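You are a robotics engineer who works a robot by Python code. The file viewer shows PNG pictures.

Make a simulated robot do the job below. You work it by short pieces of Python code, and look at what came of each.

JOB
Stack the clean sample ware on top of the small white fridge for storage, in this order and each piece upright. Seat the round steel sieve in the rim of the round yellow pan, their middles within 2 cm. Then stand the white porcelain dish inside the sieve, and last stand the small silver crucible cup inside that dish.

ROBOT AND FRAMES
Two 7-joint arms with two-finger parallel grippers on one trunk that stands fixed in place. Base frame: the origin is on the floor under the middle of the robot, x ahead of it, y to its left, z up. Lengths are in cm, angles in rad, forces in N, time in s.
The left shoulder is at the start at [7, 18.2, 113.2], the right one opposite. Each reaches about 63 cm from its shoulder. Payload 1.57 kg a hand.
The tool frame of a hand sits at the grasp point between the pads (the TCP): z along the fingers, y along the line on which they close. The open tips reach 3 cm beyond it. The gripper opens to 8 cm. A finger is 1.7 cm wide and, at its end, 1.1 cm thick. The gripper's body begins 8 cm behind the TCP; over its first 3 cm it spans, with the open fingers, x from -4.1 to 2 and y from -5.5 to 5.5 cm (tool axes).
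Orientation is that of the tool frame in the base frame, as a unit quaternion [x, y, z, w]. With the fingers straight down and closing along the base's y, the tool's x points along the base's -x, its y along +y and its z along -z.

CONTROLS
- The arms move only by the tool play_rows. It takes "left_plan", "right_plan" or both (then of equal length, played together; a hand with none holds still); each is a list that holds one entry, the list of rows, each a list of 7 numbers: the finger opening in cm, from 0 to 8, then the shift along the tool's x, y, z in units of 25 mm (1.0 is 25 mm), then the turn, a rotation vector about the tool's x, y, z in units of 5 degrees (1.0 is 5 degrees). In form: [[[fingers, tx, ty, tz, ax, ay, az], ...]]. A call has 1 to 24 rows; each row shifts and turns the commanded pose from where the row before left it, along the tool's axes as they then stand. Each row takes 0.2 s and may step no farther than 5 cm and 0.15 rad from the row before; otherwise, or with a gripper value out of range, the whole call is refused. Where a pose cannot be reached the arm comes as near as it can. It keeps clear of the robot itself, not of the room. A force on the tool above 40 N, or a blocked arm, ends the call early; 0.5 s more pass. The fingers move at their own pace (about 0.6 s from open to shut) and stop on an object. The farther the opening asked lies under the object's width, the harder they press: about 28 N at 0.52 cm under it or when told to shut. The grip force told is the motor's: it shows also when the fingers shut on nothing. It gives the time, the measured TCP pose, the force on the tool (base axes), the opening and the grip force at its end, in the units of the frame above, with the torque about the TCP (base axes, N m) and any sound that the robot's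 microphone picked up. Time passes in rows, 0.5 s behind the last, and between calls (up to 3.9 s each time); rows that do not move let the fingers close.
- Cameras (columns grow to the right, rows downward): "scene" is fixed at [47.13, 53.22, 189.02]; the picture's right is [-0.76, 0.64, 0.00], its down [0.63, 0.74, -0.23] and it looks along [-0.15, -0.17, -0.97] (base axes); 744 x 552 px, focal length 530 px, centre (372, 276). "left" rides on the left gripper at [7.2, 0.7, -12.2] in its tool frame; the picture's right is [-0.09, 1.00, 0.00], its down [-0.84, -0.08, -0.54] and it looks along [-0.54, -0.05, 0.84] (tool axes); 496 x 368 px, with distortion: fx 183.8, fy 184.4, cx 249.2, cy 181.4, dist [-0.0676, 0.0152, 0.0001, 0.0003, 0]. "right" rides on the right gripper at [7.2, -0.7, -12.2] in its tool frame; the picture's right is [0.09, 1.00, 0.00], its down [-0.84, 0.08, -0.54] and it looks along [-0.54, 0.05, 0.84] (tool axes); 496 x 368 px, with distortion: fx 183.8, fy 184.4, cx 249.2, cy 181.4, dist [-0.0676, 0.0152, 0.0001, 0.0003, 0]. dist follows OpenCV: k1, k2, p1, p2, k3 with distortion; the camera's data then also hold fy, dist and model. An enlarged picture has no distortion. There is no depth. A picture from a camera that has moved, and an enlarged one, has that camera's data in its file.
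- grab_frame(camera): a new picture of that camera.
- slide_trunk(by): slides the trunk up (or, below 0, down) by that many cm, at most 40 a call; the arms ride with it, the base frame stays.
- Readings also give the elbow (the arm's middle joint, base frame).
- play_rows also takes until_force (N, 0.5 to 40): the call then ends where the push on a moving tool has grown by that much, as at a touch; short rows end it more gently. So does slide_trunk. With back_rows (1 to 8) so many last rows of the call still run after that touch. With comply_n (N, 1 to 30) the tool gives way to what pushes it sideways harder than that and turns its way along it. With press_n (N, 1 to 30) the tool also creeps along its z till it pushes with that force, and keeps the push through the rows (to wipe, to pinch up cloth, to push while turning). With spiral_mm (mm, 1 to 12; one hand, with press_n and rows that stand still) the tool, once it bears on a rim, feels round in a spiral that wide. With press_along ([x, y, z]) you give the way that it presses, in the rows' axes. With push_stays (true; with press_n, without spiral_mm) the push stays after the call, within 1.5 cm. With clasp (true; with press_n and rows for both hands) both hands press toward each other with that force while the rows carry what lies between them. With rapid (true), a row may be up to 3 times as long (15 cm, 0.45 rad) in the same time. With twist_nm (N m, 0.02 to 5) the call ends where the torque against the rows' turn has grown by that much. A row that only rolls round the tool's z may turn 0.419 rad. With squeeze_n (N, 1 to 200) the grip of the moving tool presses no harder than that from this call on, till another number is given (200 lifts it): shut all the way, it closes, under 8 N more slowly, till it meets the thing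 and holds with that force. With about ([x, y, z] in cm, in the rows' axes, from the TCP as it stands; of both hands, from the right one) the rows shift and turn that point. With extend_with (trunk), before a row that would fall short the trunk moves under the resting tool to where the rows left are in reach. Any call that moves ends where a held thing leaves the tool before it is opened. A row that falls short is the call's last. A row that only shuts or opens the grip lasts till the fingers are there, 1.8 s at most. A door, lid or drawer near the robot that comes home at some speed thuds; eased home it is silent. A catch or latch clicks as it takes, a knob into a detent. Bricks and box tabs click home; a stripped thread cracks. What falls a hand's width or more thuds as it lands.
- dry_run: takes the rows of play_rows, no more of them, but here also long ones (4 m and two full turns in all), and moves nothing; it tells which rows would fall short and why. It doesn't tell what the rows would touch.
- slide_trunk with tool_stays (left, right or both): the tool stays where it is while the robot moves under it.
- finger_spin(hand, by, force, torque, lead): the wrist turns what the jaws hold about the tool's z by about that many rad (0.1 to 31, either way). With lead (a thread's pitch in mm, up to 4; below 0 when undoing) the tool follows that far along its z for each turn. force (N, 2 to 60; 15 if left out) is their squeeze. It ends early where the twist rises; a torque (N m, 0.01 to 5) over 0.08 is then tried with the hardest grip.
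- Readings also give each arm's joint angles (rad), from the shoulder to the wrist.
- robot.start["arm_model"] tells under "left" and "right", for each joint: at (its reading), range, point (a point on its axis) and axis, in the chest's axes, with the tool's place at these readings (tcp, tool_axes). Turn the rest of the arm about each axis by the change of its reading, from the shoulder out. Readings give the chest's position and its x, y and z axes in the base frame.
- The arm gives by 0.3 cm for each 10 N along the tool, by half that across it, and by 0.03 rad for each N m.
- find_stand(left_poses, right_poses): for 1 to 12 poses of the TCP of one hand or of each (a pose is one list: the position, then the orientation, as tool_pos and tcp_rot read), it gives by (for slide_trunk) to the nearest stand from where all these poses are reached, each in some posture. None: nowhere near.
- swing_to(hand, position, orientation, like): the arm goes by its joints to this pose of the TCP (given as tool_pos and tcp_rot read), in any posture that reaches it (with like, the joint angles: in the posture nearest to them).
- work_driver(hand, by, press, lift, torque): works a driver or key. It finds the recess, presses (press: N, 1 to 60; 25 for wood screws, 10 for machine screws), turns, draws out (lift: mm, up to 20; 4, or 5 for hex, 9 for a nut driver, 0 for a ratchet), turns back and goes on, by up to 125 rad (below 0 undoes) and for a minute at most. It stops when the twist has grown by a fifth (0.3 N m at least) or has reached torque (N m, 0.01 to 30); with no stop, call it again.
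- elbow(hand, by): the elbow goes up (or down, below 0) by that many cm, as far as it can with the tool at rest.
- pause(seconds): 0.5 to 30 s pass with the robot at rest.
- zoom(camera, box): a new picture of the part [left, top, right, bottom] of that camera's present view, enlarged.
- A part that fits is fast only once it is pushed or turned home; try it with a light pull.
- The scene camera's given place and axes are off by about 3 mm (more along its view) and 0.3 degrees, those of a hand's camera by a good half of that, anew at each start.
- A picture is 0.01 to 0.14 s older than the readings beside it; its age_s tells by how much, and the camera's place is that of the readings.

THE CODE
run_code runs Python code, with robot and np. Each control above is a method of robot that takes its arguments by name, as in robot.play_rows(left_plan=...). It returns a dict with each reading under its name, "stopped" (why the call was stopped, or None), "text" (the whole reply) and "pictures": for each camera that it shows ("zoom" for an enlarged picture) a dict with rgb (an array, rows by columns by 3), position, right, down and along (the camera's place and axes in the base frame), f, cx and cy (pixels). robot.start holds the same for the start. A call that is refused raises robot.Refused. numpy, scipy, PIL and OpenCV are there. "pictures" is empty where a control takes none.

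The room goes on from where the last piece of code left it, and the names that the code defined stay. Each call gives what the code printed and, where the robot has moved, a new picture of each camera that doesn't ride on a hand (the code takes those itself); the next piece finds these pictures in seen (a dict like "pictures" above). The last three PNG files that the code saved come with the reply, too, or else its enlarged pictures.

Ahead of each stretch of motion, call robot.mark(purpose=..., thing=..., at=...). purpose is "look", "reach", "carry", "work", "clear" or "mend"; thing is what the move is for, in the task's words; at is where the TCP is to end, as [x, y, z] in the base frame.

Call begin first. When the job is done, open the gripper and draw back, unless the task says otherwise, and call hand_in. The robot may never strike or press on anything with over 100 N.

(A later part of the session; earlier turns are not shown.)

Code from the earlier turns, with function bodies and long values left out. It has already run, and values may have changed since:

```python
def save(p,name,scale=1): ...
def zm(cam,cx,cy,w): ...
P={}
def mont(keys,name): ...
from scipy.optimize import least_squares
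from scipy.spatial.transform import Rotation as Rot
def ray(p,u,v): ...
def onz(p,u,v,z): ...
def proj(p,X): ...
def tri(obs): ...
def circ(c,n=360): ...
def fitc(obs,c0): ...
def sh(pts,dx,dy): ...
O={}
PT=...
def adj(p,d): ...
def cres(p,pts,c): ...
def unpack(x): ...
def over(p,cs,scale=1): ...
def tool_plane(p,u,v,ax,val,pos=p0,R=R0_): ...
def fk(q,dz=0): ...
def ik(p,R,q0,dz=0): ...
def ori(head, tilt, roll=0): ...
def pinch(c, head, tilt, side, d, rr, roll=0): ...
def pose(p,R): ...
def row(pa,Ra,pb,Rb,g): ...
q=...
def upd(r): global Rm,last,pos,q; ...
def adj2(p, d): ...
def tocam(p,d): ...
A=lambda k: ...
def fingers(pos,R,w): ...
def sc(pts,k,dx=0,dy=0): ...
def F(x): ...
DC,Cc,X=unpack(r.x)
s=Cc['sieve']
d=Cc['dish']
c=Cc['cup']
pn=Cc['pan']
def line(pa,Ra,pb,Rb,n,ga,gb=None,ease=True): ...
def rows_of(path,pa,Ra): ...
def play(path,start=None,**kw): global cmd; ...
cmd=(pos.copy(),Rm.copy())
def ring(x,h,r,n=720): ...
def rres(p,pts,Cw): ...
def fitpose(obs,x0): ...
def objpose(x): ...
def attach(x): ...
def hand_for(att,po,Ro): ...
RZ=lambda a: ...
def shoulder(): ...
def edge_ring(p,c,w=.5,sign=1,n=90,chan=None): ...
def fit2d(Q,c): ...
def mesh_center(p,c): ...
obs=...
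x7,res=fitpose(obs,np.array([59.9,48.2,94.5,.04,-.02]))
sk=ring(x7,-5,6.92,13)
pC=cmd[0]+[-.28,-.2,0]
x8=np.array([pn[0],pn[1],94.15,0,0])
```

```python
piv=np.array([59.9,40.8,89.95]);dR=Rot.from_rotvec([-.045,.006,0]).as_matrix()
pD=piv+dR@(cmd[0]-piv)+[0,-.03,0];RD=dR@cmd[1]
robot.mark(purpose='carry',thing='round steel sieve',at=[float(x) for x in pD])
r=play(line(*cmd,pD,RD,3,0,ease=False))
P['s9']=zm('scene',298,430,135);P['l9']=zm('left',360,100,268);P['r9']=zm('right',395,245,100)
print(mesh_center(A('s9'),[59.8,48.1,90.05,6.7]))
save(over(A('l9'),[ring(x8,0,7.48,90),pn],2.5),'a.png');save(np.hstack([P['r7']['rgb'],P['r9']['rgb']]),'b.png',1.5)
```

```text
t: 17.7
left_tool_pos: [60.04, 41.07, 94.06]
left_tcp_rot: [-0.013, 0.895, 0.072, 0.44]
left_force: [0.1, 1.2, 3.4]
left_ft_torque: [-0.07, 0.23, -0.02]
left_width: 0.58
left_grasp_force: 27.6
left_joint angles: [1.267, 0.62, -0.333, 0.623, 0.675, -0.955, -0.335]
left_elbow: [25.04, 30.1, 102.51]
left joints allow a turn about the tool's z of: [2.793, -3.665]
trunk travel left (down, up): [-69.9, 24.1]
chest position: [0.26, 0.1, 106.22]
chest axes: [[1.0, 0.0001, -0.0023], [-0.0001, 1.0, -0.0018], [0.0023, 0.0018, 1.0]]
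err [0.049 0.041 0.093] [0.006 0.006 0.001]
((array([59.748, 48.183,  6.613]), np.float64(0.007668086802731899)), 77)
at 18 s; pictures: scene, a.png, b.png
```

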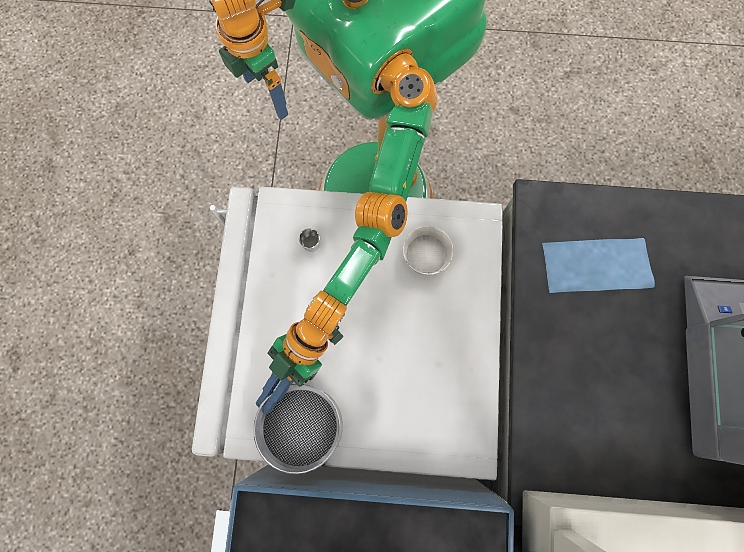

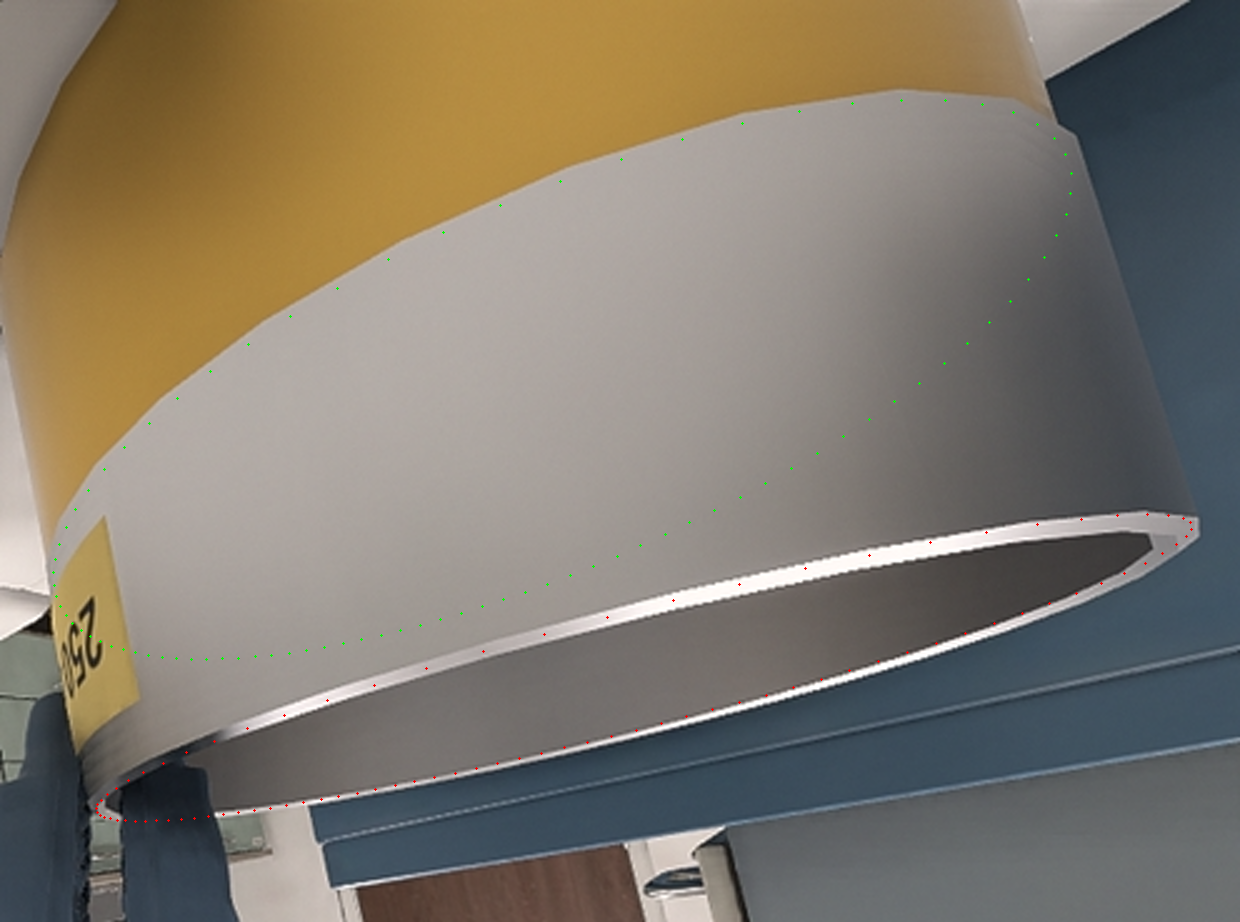

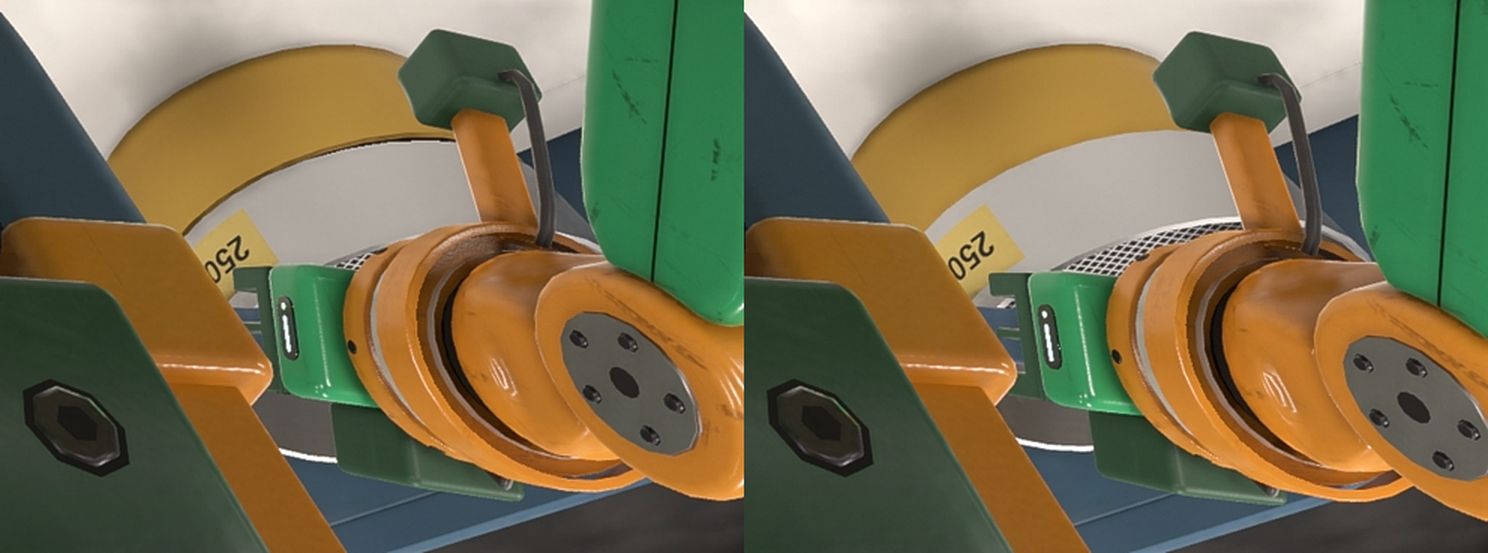

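```python
P['s9d']=zm('scene',428,250,124)
u,v=proj(P['r5'],[d[0],d[1],87])[0];print(u,v);P['r9d']=zm('right',min(u,450),v,90)
for z in(85.0,85.2,85.4,85.6,85.8,86.0):
    print(z,cres(A('l_sieve'),sc([(1232,180),(1200,285),(1100,370),(1000,398)],1.5,744),np.array([s[0],s[1],z,6.6])),
      cres(A('l_sieve'),sc([(1246,190),(1212,295),(1105,380),(1000,405)],1.5,744),np.array([s[0],s[1],z,6.6])))
save(np.hstack([over(A('l1_sieve'),[[s[0],s[1],85.3,6.6],[s[0],s[1],86,6.6]],1.6),over(A('l_sieve'),[[s[0],s[1],85.3,6.6],[s[0],s[1],86,6.6]],1.6)]),'a.png')
cs=[d,[d[0],d[1],84.9,4.25],[d[0],d[1],85.2,4.05]]
save(over(A('s9d'),cs,1.5),'b.png');save(over(A('r9d'),cs,2),'c.png')
```

```text
443.250192170697 85.3714713937745
85.0 [0.17  0.206 0.198 0.152] [0.558 0.732 0.639 0.445]
85.2 [0.07  0.065 0.054 0.034] [0.45  0.589 0.494 0.327]
85.4 [-0.028 -0.076 -0.089 -0.084] [0.344 0.446 0.35  0.209]
85.6 [-0.124 -0.217 -0.233 -0.201] [0.239 0.304 0.206 0.093]
85.8 [-0.218 -0.358 -0.377 -0.316] [ 0.135  0.161  0.061 -0.023]
86.0 [-0.309 -0.499 -0.521 -0.431] [ 0.033  0.019 -0.083 -0.138]
at 18 s; pictures: a.png, b.png, c.png
```

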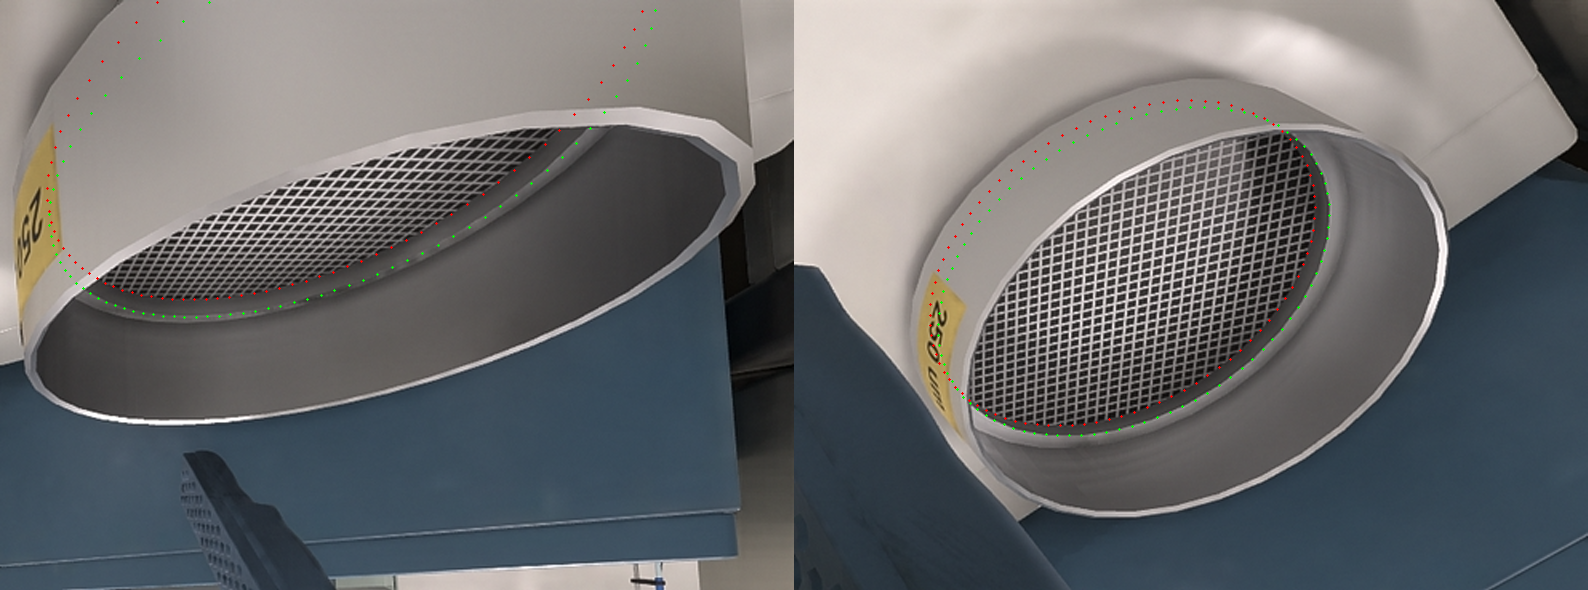

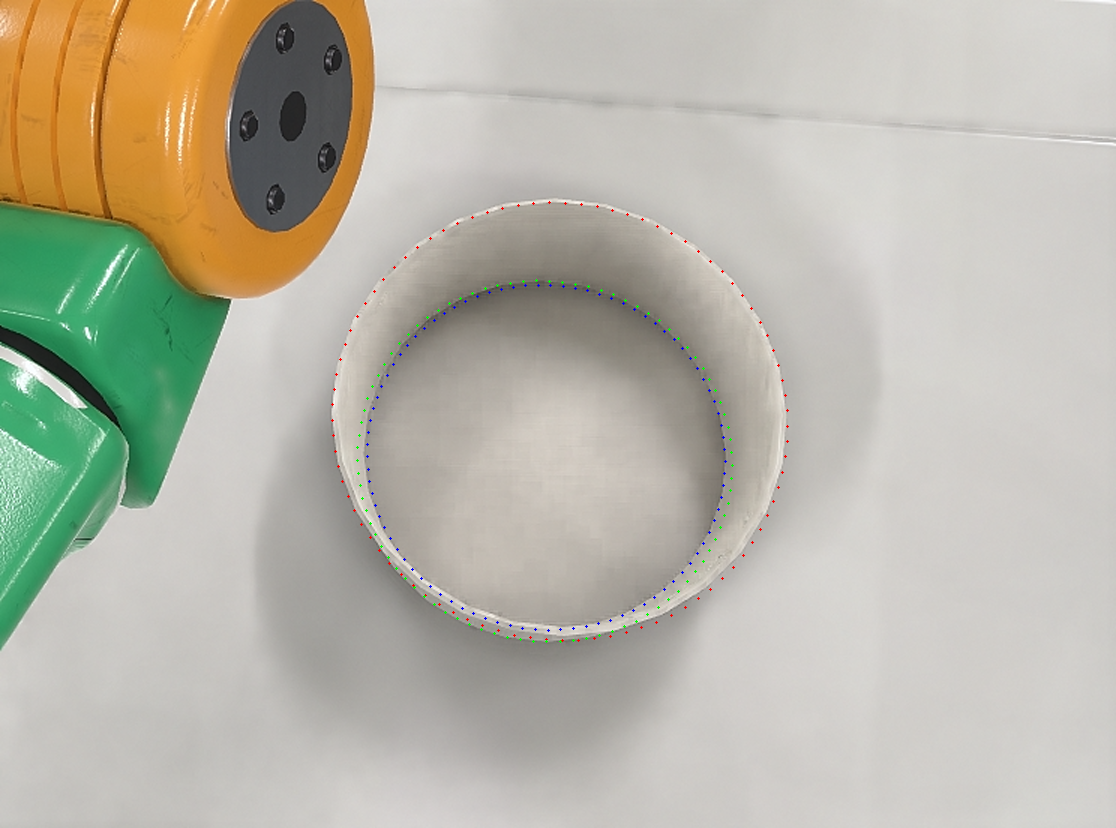

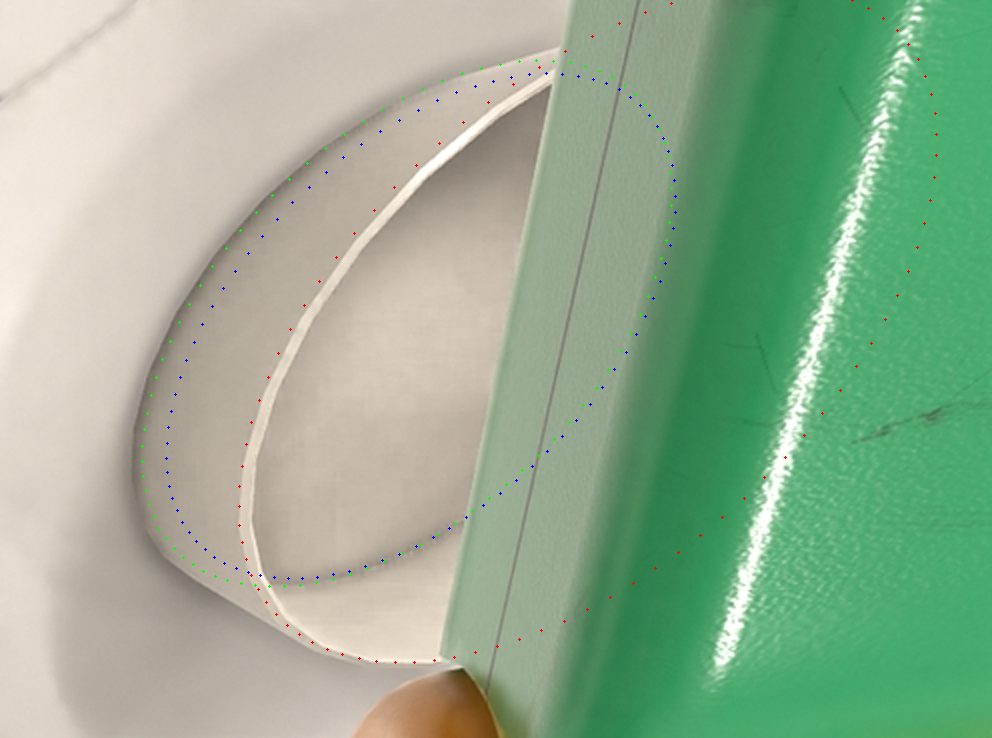

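```python
SC=np.array([59.76,48.22,94.15])
def fcloud(w):
    out=[]
    for z in np.arange(-8,3.01,.25):
        th=1.1 if z>-.7 else 1.45
        for sg in(-1,1):
            for x in(-.85,0,.85):
                for y in(0,th/2,th): out.append([x,sg*(w/2+y),z])
    return np.array(out)
def ringdist(Xs,c,r0,r1):
    r=np.hypot(Xs[:,0]-c[0],Xs[:,1]-c[1]);a=np.maximum(r0-r,r-r1);b=Xs[:,2]-c[2]
    return np.where((a>0)&(b>0),np.hypot(a,b),np.maximum(a,b)).min()
FC=fcloud(1.2);SHn=shoulder()
for side in(-1,):
 for tilt,dd in((45,1.5),(50,1.4),(54,1.3),(58,1.2)):
  for roll in(12,16):
   for lim in(.8,1.2,1.6):
    best=None
    for head in range(-15,30,3):
        p,R=pinch([0,0,92.9],head,tilt,side,dd,4.72,-side*roll);Xs=FC@R.T+p;w=p-21*R[:,2]
        for a in range(0,360,10):
            off=lim*np.array([np.cos(np.radians(a)),np.sin(np.radians(a)),0])+[SC[0],SC[1],0]
            reach=np.linalg.norm((w+off-SHn)[:2])
            if reach>41.5: continue
            cl=ringdist(Xs+off,SC,7.15,7.5)
            if best is None or cl>best[0]: best=(cl,head,a,reach,w[2])
    print(tilt,roll,lim,None if best is None else np.array(best))
```

```text
45 12 0.8 None
45 12 1.2 None
45 12 1.6 [ -0.148   6.    210.     41.417 107.963]
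45 16 0.8 None
45 16 1.2 [ -0.134   0.    180.     41.462 107.703]
45 16 1.6 [ -0.125  -3.    170.     41.349 107.703]
50 12 0.8 [ -0.122   6.    200.     41.209 106.558]
50 12 1.2 [ -0.111  15.    200.     41.154 106.558]
50 12 1.6 [ -0.117  12.    150.     41.308 106.558]
50 16 0.8 [ -0.117   9.    200.     40.943 106.322]
50 16 1.2 [ -0.11   -6.    170.     41.089 106.322]
50 16 1.6 [ -0.106   9.    140.     41.141 106.322]
54 12 0.8 [ -0.112   0.    130.     41.442 105.369]
54 12 1.2 [ -0.085  15.    120.     41.47  105.369]
54 12 1.6 [  0.016  15.    120.     41.458 105.369]
54 16 0.8 [ -0.106   3.    120.     40.982 105.154]
54 16 1.2 [ -0.101   0.    120.     41.125 105.154]
54 16 1.6 [ -0.05   12.    110.     41.362 105.154]
58 12 0.8 [ -0.108   9.     90.     41.076 104.115]
58 12 1.2 [ -0.074  12.     80.     41.468 104.115]
58 12 1.6 [  0.073  12.     90.     41.497 104.115]
58 16 0.8 [ -0.105   9.     80.     40.91  103.921]
58 16 1.2 [ -0.098  15.    130.     40.406 103.921]
58 16 1.6 [ -0.019   6.     80.     41.441 103.921]
at 18 s; pictures: none, as the robot has not moved
```

```python
def fcloud(w):
    out=[]
    for z in np.arange(-6,3.01,.15):
        th=1.1 if z>-.7 else 1.35
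        for sg in(-1,1):
            for x in(-.85,.85):
                for y in(0,th/2,th): out.append([x,sg*(w/2+y),z])
    return np.array(out)
FC=fcloud(.7)
for tilt,dd in((50,1.15),(53,1.1),(56,1.05),(59,1.0)):
  for roll in(12,16):
   for lim in(1.3,1.6):
    best=None
    for head in range(-15,30,3):
        p,R=pinch([0,0,92.9],head,tilt,-1,dd,4.72,roll);Xs=FC@R.T+p;w=p-21*R[:,2]
        for a in range(60,220,5):
            off=lim*np.array([np.cos(np.radians(a)),np.sin(np.radians(a)),0])+[SC[0],SC[1],0]
            reach=np.linalg.norm((w+off-SHn)[:2])
            if reach>41.55: continue
            cl=ringdist(Xs+off,SC,7.15,7.5)
            if best is None or cl>best[0]: best=(cl,head,a,reach,w[2])
    print(tilt,roll,lim,None if best is None else np.array(best))
d=np.array([19.6,38.38,88.3,5.0])
for side,heads in((-1,(-35,-25,-15,-5)),(1,(10,20,30,40))):
  for head in heads:
    g=pinch(d,head,55,side,1.1,4.72,-side*12);qq=q.copy();ez=[];es=0
    for p,R,_ in line(pos+[0,0,9],Rm,g[0]+[0,0,5],g[1],16,3)+line(g[0]+[0,0,5],g[1],*g,2,3):
        qq,e=ik(p,R,qq,2);ez.append(fk(qq,2)[2][3]);es=max(es,e)
    J=fk(qq,2)[2];print(side,head,qq,round(es,2),'elbow',J[3],'wrist',J[5],'cam',g[0]+g[1]@[7.2,.7,-12.2],np.min(ez,0)[2].round(1))
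```

```text
50 12 1.3 [  0.04    9.    135.     41.529 106.802]
50 12 1.6 [  0.128  12.    135.     41.534 106.802]
50 16 1.3 [  0.104   9.    120.     41.528 106.562]
50 16 1.6 [  0.195   9.    120.     41.523 106.562]
53 12 1.3 [  0.233   9.    110.     41.535 105.893]
53 12 1.6 [  0.332  12.    115.     41.503 105.893]
53 16 1.3 [  0.224   9.     95.     41.537 105.669]
53 16 1.6 [  0.335   9.    100.     41.532 105.669]
56 12 1.3 [  0.291  12.     90.     41.5   104.946]
56 12 1.6 [  0.421  12.     95.     41.525 104.946]
56 16 1.3 [  0.2     9.     70.     41.512 104.738]
56 16 1.6 [  0.352   9.     80.     41.543 104.738]
59 12 1.3 [  0.199  15.     70.     41.493 103.962]
59 12 1.6 [  0.373  12.     75.     41.537 103.962]
59 16 1.3 [  0.061   0.     60.     41.537 103.771]
59 16 1.6 [  0.23   12.     65.     41.488 103.771]
-1 -35 [-0.694  0.157  1.381  1.82   1.714 -1.721 -1.701] 0.0 elbow [-6.259 23.814 98.557] wrist [  0.403  42.86  100.634] cam [ 4.623 43.519 90.072] 98.6
-1 -25 [-0.738  0.009  1.36   1.989  1.694 -1.549 -1.593] 0.0 elbow [-7.338 20.616 98.685] wrist [ -0.083  39.458 100.634] cam [ 3.958 40.84  90.072] 98.7
-1 -15 [-0.802 -0.127  1.294  2.148  1.648 -1.341 -1.485] 0.0 elbow [-8.338 17.584 99.443] wrist [  0.029  36.024 100.634] cam [ 3.768 38.086 90.072] 98.9
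-1 -5 [-0.936 -0.22   1.135  2.294  1.574 -1.045 -1.358] 0.07 elbow [ -9.951  15.44  101.467] wrist [  0.735  32.661 100.634] cam [ 4.06  35.342 90.072] 99.1
1 10 [-0.598  0.122  1.453  1.842  1.531 -1.433 -0.903] 0.0 elbow [-4.829 23.095 97.296] wrist [  0.308  42.433 100.633] cam [ 3.616 41.401 89.781] 97.3
1 20 [-0.642 -0.027  1.431  2.01   1.474 -1.275 -0.774] 0.0 elbow [-5.862 19.839 97.418] wrist [ -0.103  39.021 100.632] cam [ 3.335 38.579 89.781] 97.4
1 30 [-0.711 -0.169  1.36   2.167  1.383 -1.082 -0.623] 0.0 elbow [-6.941 16.711 98.244] wrist [  0.084  35.59  100.632] cam [ 3.547 35.752 89.781] 97.6
1 40 [-1.067 -0.167  1.021  2.312  1.196 -0.586 -0.249] 0.3 elbow [-11.566  16.483 103.554] wrist [  0.865  32.243 100.631] cam [ 4.247 33.004 89.781] 97.5
at 18 s; pictures: none, as the robot has not moved
```

```python
dz=np.array([0,0,8.])
for head in(10,15,22):
    gD=pinch(d,head,56,1,1.1,4.72,-12)
    off=1.55*np.array([np.cos(np.radians(-40)),np.sin(np.radians(-40))])
    gDP=pinch([SC[0]+off[0],SC[1]+off[1],92.9],48,56,1,1.1,4.72,-12)
    path=[(gD[0]+[0,0,6]-dz,gD[1],2.5),(gD[0]-dz,gD[1],2.5),(gD[0]+[0,0,6]-dz,gD[1],2.5),(gDP[0]+[0,0,1],gDP[1],2.5),(gDP[0],gDP[1],2.5),(gDP[0]+[.35,.2,0],gDP[1],2.5)]
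    print(head,robot.dry_run(left_plan=[rows_of(path,*cmd)])['text'])
print(gDP[0],np.linalg.norm(gDP[0]-21*gDP[1][:,2]-SHn))
```

```text
10 every row is in reach
15 every row is in reach
22 every row is in reach
[56.646 49.662 93.41 ] 41.441517985759276
at 18 s; pictures: scene
```

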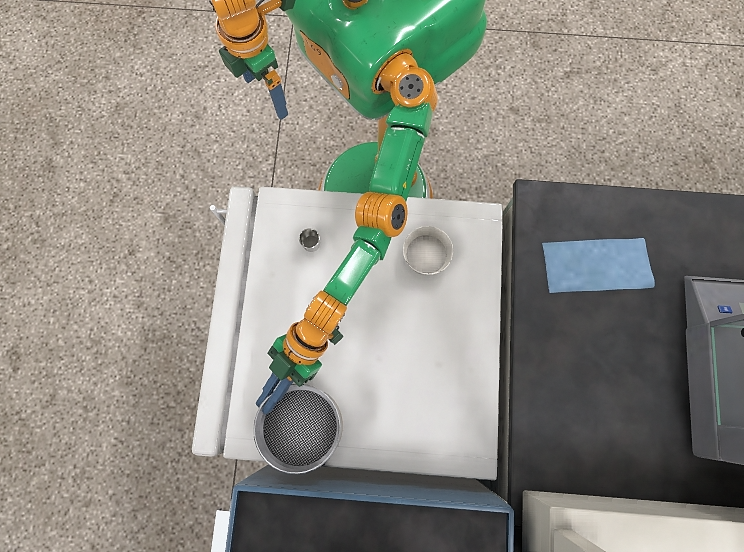

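```python
robot.mark(purpose='clear',thing='round steel sieve',at=[float(x) for x in cmd[0]+dz])
r=play([(*cmd,2.5)])
upd(robot.slide_trunk(by=8));cmd=(pos.copy(),Rm.copy())
gD=pinch(d,15,56,1,1.1,4.72,-12)
if last['stopped'] is None:
    robot.mark(purpose='reach',thing='white porcelain dish',at=[float(x) for x in gD[0]])
    r=play(line(*cmd,gD[0]+[0,0,4.5],gD[1],17,2.5))
P['s10']=zm('scene',428,240,124);P['l10']=robot.grab_frame(camera='left')['pictures']['left'];P['s10s']=zm('scene',298,430,135)
print(mesh_center(A('s10s'),[59.8,48.1,90.05,6.7]))
cs=[d,[d[0],d[1],84.9,4.25],fingers(pos,Rm,2.5)]
save(over(A('s10'),cs,1.5),'a.png');save(over(A('l10'),cs,2.5),'b.png')
```

```text
t: 19.3
left_tool_pos: [60.16, 40.91, 94.08]
left_tcp_rot: [-0.013, 0.897, 0.069, 0.437]
left_force: [-0.2, -0.3, 0.4]
left_mean force: [0.18, 0.29, 0.12]
left_ft_torque: [0.02, 0.01, -0.01]
left_width: 2.45
left_grasp_force: 0.0
left_joint angles: [1.286, 0.613, -0.335, 0.593, 0.679, -0.958, -0.349]
left_elbow: [24.99, 29.75, 103.49]
left joints allow a turn about the tool's z of: [2.793, -3.665]
trunk travel left (down, up): [-70.0, 24.0]
chest position: [0.33, 0.12, 106.22]
chest axes: [[1.0, -0.0001, -0.0029], [0.0001, 1.0, -0.002], [0.0029, 0.002, 1.0]]
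err [ 0.169 -0.119  0.113] [ 0.     0.013 -0.002]
t: 20.8
left_tool_pos: [60.12, 41.08, 102.0]
left_tcp_rot: [-0.012, 0.897, 0.068, 0.437]
left_force: [0.7, -0.9, 0.0]
left_ft_torque: [-0.01, -0.02, 0.01]
left_width: 2.45
left_grasp_force: 0.1
left_joint angles: [1.281, 0.611, -0.323, 0.595, 0.674, -0.958, -0.353]
left_elbow: [25.0, 30.17, 111.07]
trunk travel left (down, up): [-78.0, 16.0]
chest position: [0.31, 0.31, 114.33]
chest axes: [[1.0, 0.0, -0.0031], [0.0, 1.0, -0.002], [0.0031, 0.002, 1.0]]
t: 25.4
left_tool_pos: [17.39, 42.5, 93.08]
left_tcp_rot: [-0.162, 0.863, -0.027, 0.477]
left_force: [0.1, 0.0, -0.1]
left_ft_torque: [0.04, 0.01, 0.01]
left_width: 2.45
left_grasp_force: 0.1
left_joint angles: [-0.81, 0.089, 1.473, 2.094, 1.651, -1.262, -0.656]
left_elbow: [-8.49, 22.25, 99.31]
left joints allow a turn about the tool's z of: [2.269, -3.665]
trunk travel left (down, up): [-78.0, 16.0]
chest position: [-0.02, 0.03, 114.29]
chest axes: [[1.0, 0.0, -0.0006], [0.0, 1.0, -0.0018], [0.0006, 0.0018, 1.0]]
err [ 0.07  -0.268 -0.23 ] [ 0.008 -0.004  0.002]
((array([59.752, 48.133,  6.611]), np.float64(0.008488723847895674)), 90)
at 25 s; pictures: scene, a.png, b.png
```

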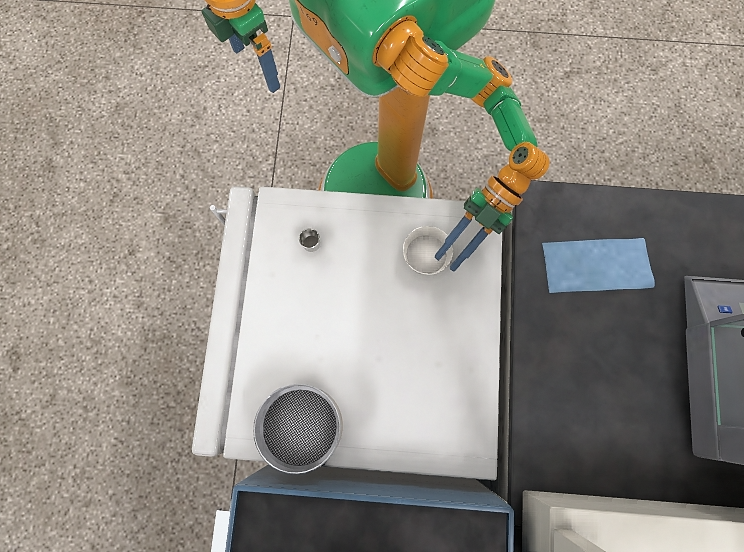

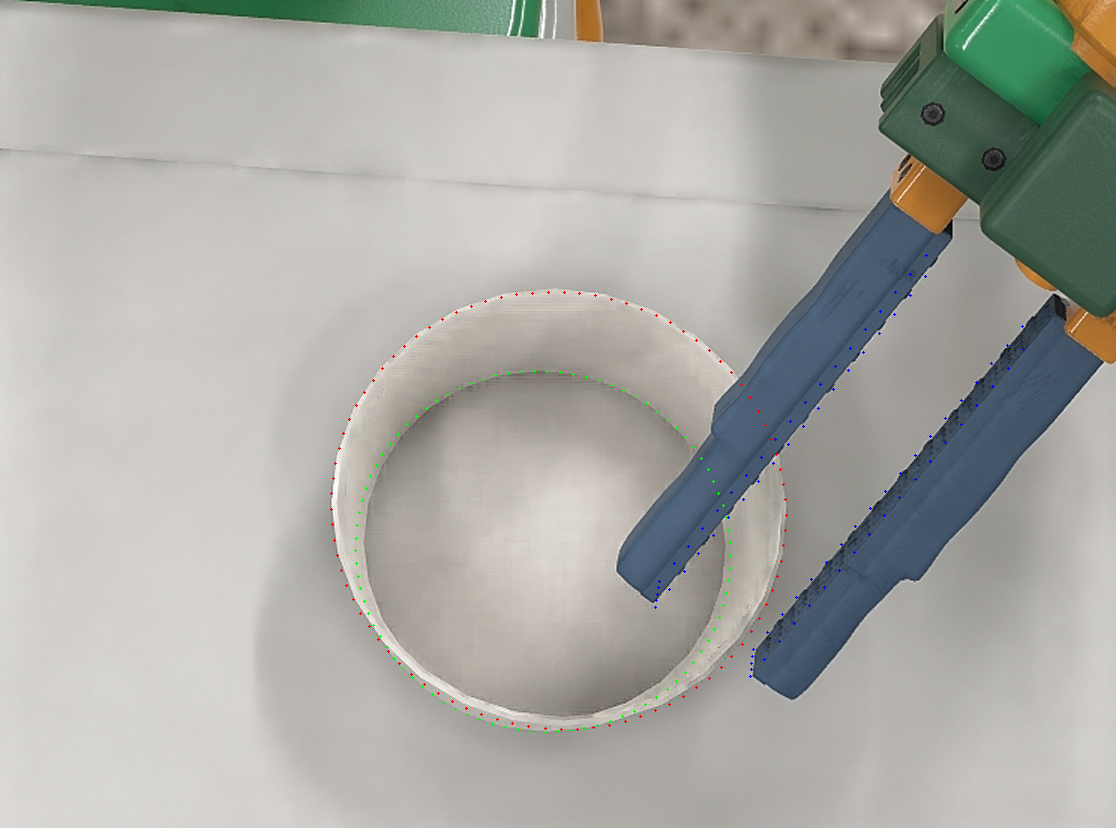

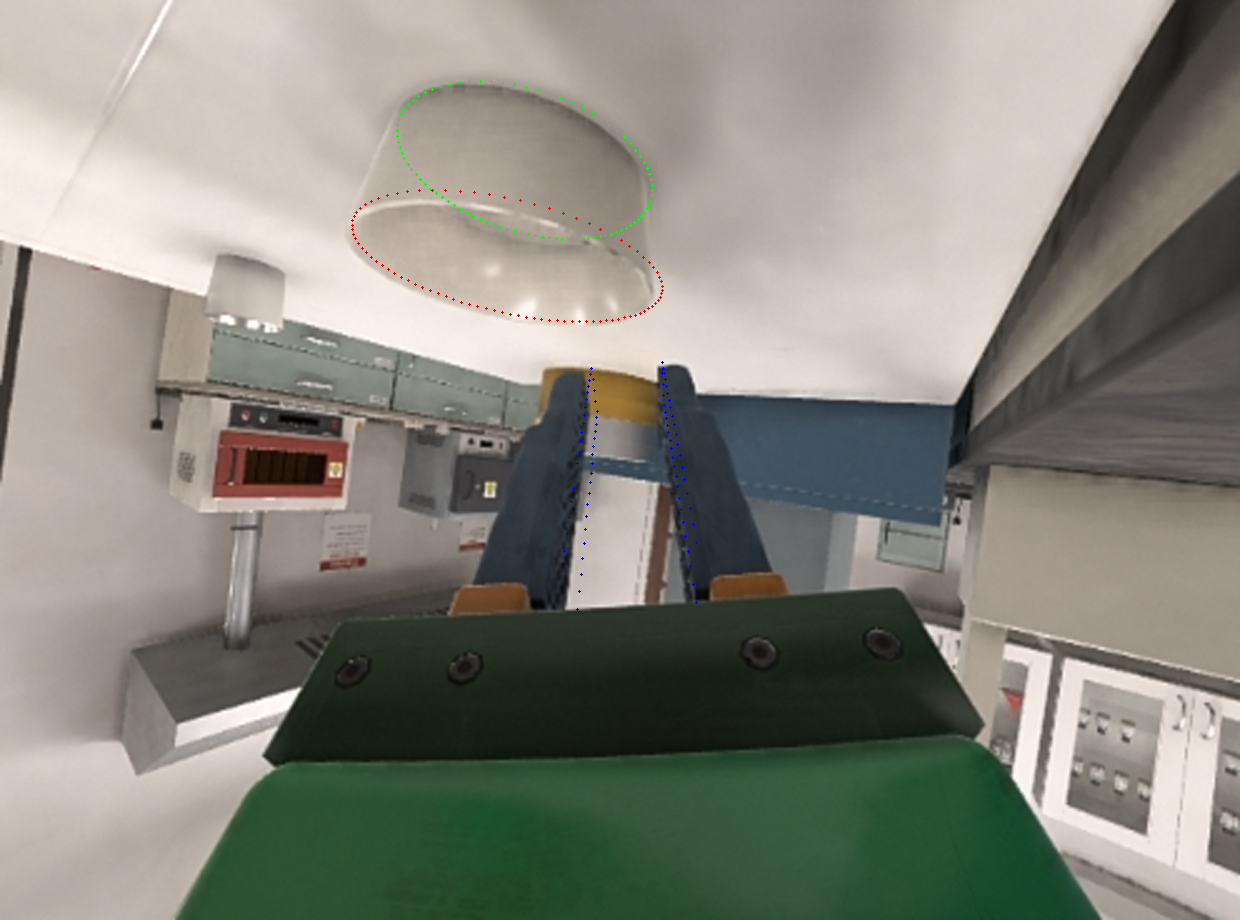

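```python
P['l10d']=zm('left',203,82,150);P['l10c']=zm('left',98,117,83)
save(np.hstack([over(A('l10d'),cs[:2],2),over(A('l10c'),[c,[c[0],c[1],84.9,1.7]],2)[:,200:800]]),'a.png')
```

```text
at 25 s; pictures: a.png
```

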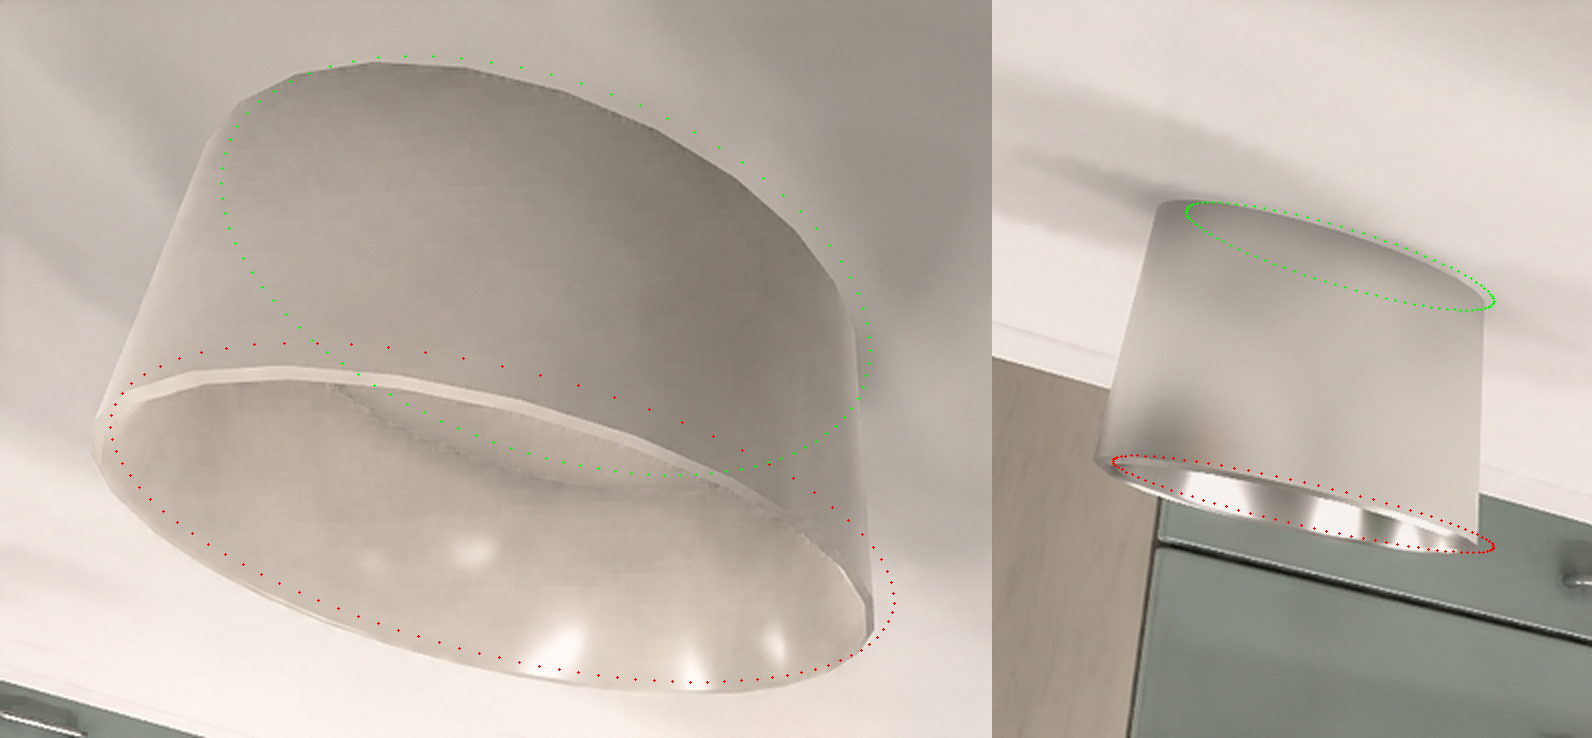

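```python
O['dish'].append((P['l10d'],sc([(95,420),(127,389),(190,371),(285,365),(400,374),(520,399),(635,436),(730,478),(874,630),(700,693),(800,681),(440,654),(200,556),(94,455)],2)))
O['dish'].append((P['s10'],sc([(331,505),(555,289),(785,510),(555,731)],1.5)))
O['cup'].append((P['l10c'],sc([(1096,461),(1478,545),(1290,479),(1280,531),(1400,551)],2,792)))
names={id(v):k for k,v in P.items()}
x0=np.concatenate([DC[c_] for c_ in 'slr']+[Cc[k] for k in O]+[X[k] for k in PT])
r=least_squares(F,x0,loss='soft_l1',f_scale=1.5);DC2,Cc2,X2=unpack(r.x);print(DC2,Cc2,X2,sep='\n')
d=Cc2['dish'];c=Cc2['cup']
gD=pinch(d,15,56,1,1.12,4.72,-12);print(gD[0])
robot.mark(purpose='reach',thing='white porcelain dish',at=[float(x) for x in gD[0]])
cmd=(pos.copy(),Rm.copy())
r=play(line(*cmd,*gD,6,2.5),until_force=5)
P['s11']=zm('scene',428,240,124);P['l11']=zm('left',215,140,170)
cs=[d,[d[0],d[1],84.95,4.25],fingers(pos,Rm,2.5)]
save(over(A('s11'),cs,1.5),'a.png');save(over(A('l11'),cs,2.5),'b.png')
```

```text
{'s': array([-0.014, -0.021, -0.147,  0.006,  0.003,  0.008]), 'l': array([-0.144,  0.041, -0.008,  0.   ,  0.001, -0.001]), 'r': array([ 0.194,  0.239,  0.039, -0.002, -0.   ,  0.   ])}
{'pan': array([59.794, 48.207, 89.999,  7.458]), 'sieve': array([42.356, 64.059, 89.986,  7.469]), 'dish': array([19.608, 38.28 , 88.514,  4.996]), 'cup': array([35.829, 21.156, 88.672,  2.077])}
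{'seam1': array([38.778,  6.821, 84.885]), 'handle': array([46.561, -0.009, 81.643]), 'seam2': array([36.028, 76.347, 84.872]), 'blue': array([41.956, 80.596, 96.952])}
[17.344 42.668 89.005]
t: 27.4
left_tool_pos: [17.31, 42.78, 89.12]
left_tcp_rot: [-0.165, 0.864, -0.03, 0.474]
left_force: [-1.0, 0.4, -0.5]
left_ft_torque: [0.0, -0.02, -0.01]
left_width: 2.45
left_grasp_force: 0.0
left_joint angles: [-0.752, 0.058, 1.388, 1.97, 1.607, -1.234, -0.806]
left_elbow: [-7.61, 21.84, 98.17]
left joints allow a turn about the tool's z of: [2.094, -3.84]
trunk travel left (down, up): [-78.0, 16.0]
chest position: [-0.02, 0.03, 114.29]
chest axes: [[1.0, 0.0, -0.0005], [0.0, 1.0, -0.0018], [0.0005, 0.0018, 1.0]]
err [-0.034  0.112  0.115] [-0.001  0.002  0.004]
at 27 s; pictures: scene, a.png, b.png
```

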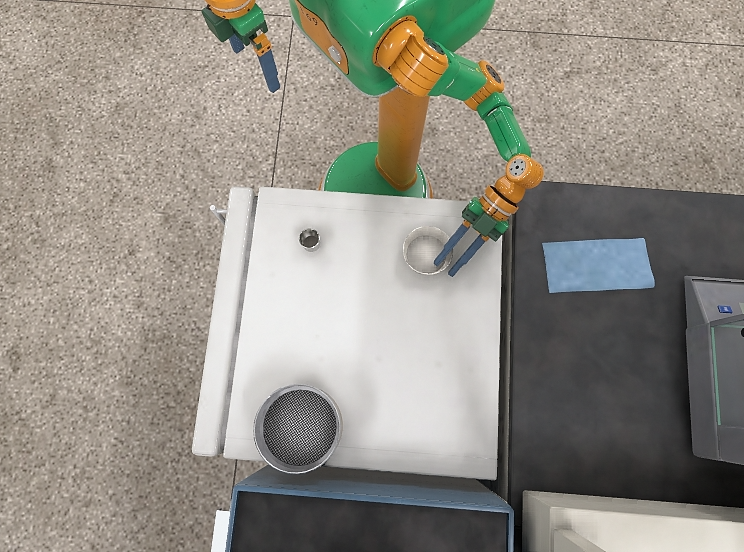

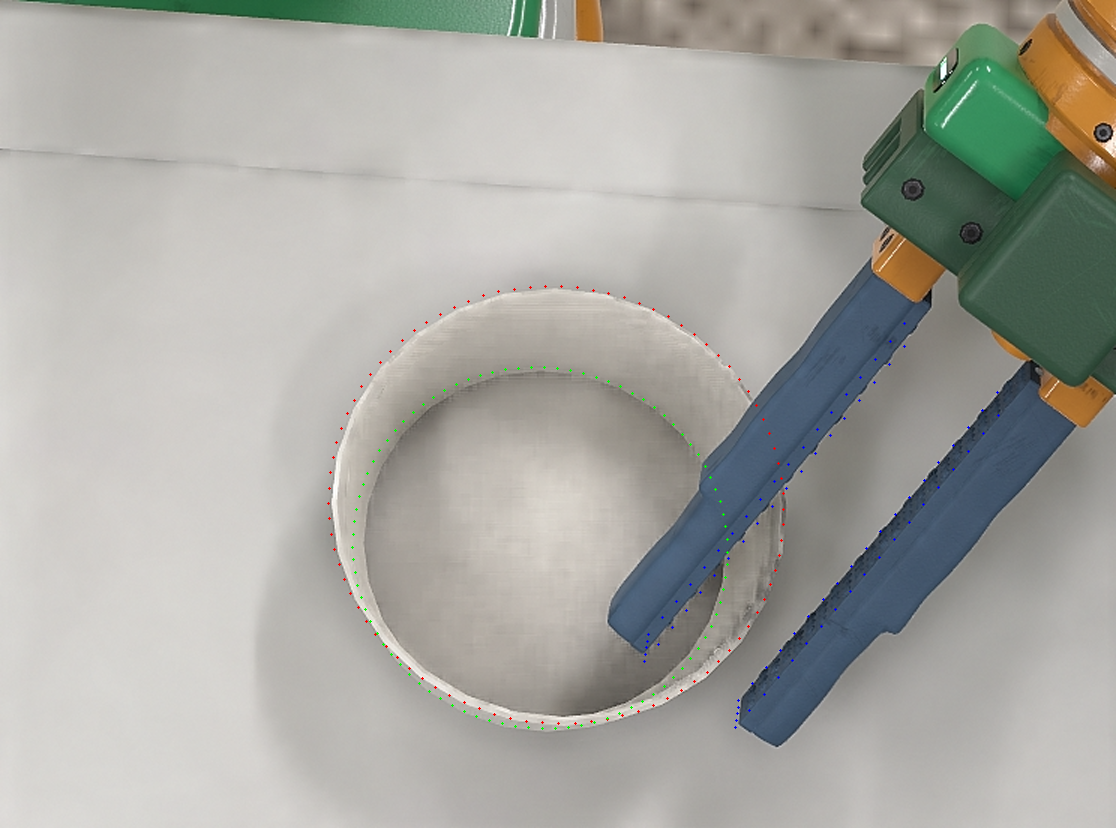

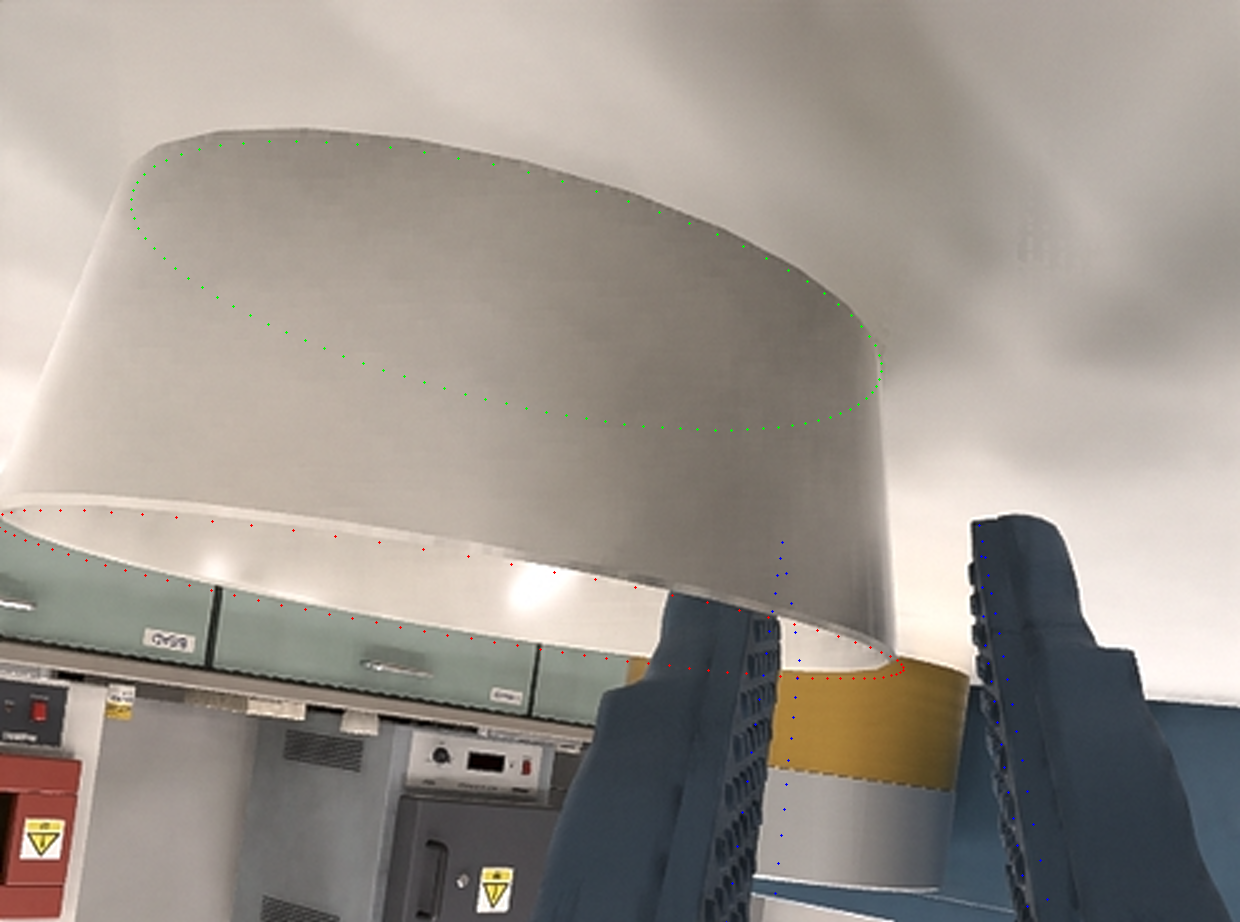

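```python
pE=cmd[0]+[0.03,-.08,-.22]
r=play([(pE,cmd[1],1.6),(pE,cmd[1],0)],squeeze_n=20)
P['l12']=zm('left',215,140,170)
if 0.2<r['left_width']<1.0 and np.linalg.norm(r['left_force'])<10:
    robot.mark(purpose='carry',thing='white porcelain dish',at=[float(x) for x in gDP[0]])
    r=play(line(*cmd,cmd[0]+[1,0,6],cmd[1],6,0))
P['s13']=zm('scene',430,240,124);P['l13']=zm('left',205,135,180)
dl=d+[1,0,5.9,0]
cs=[dl,[dl[0],dl[1],dl[2]-3.5,4.25]]
save(over(A('s13'),cs[:1],1.5),'a.png');save(over(A('l13'),cs,2.5),'b.png')
```

```text
t: 28.3
left_tool_pos: [17.41, 42.68, 88.98]
left_tcp_rot: [-0.165, 0.864, -0.03, 0.475]
left_force: [0.9, 0.9, 1.2]
left_ft_torque: [0.03, 0.0, 0.0]
left_width: 0.78
left_grasp_force: 13.0
left_joint angles: [-0.747, 0.054, 1.381, 1.969, 1.602, -1.229, -0.81]
left_elbow: [-7.6, 21.7, 98.13]
left joints allow a turn about the tool's z of: [2.094, -3.84]
trunk travel left (down, up): [-78.0, 16.0]
chest position: [-0.02, 0.0, 114.3]
chest axes: [[1.0, 0.0, -0.0006], [0.0, 1.0, -0.0016], [0.0006, 0.0016, 1.0]]
err [0.036 0.092 0.195] [-0.001  0.     0.004]
t: 29.9
left_tool_pos: [18.49, 42.52, 94.97]
left_tcp_rot: [-0.165, 0.865, -0.03, 0.472]
left_force: [-0.2, -0.5, -1.0]
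left_ft_torque: [0.05, 0.02, 0.01]
left_width: 0.73
left_grasp_force: 23.2
left_joint angles: [-0.833, 0.152, 1.492, 2.142, 1.648, -1.264, -0.536]
left_elbow: [-8.41, 23.66, 99.88]
left joints allow a turn about the tool's z of: [2.443, -3.491]
trunk travel left (down, up): [-78.0, 16.0]
chest position: [-0.01, 0.05, 114.29]
chest axes: [[1.0, 0.0, -0.0006], [0.0, 1.0, -0.002], [0.0006, 0.002, 1.0]]
err [ 0.116 -0.068  0.185] [-0.002  0.006  0.003]
at 30 s; pictures: scene, a.png, b.png
```

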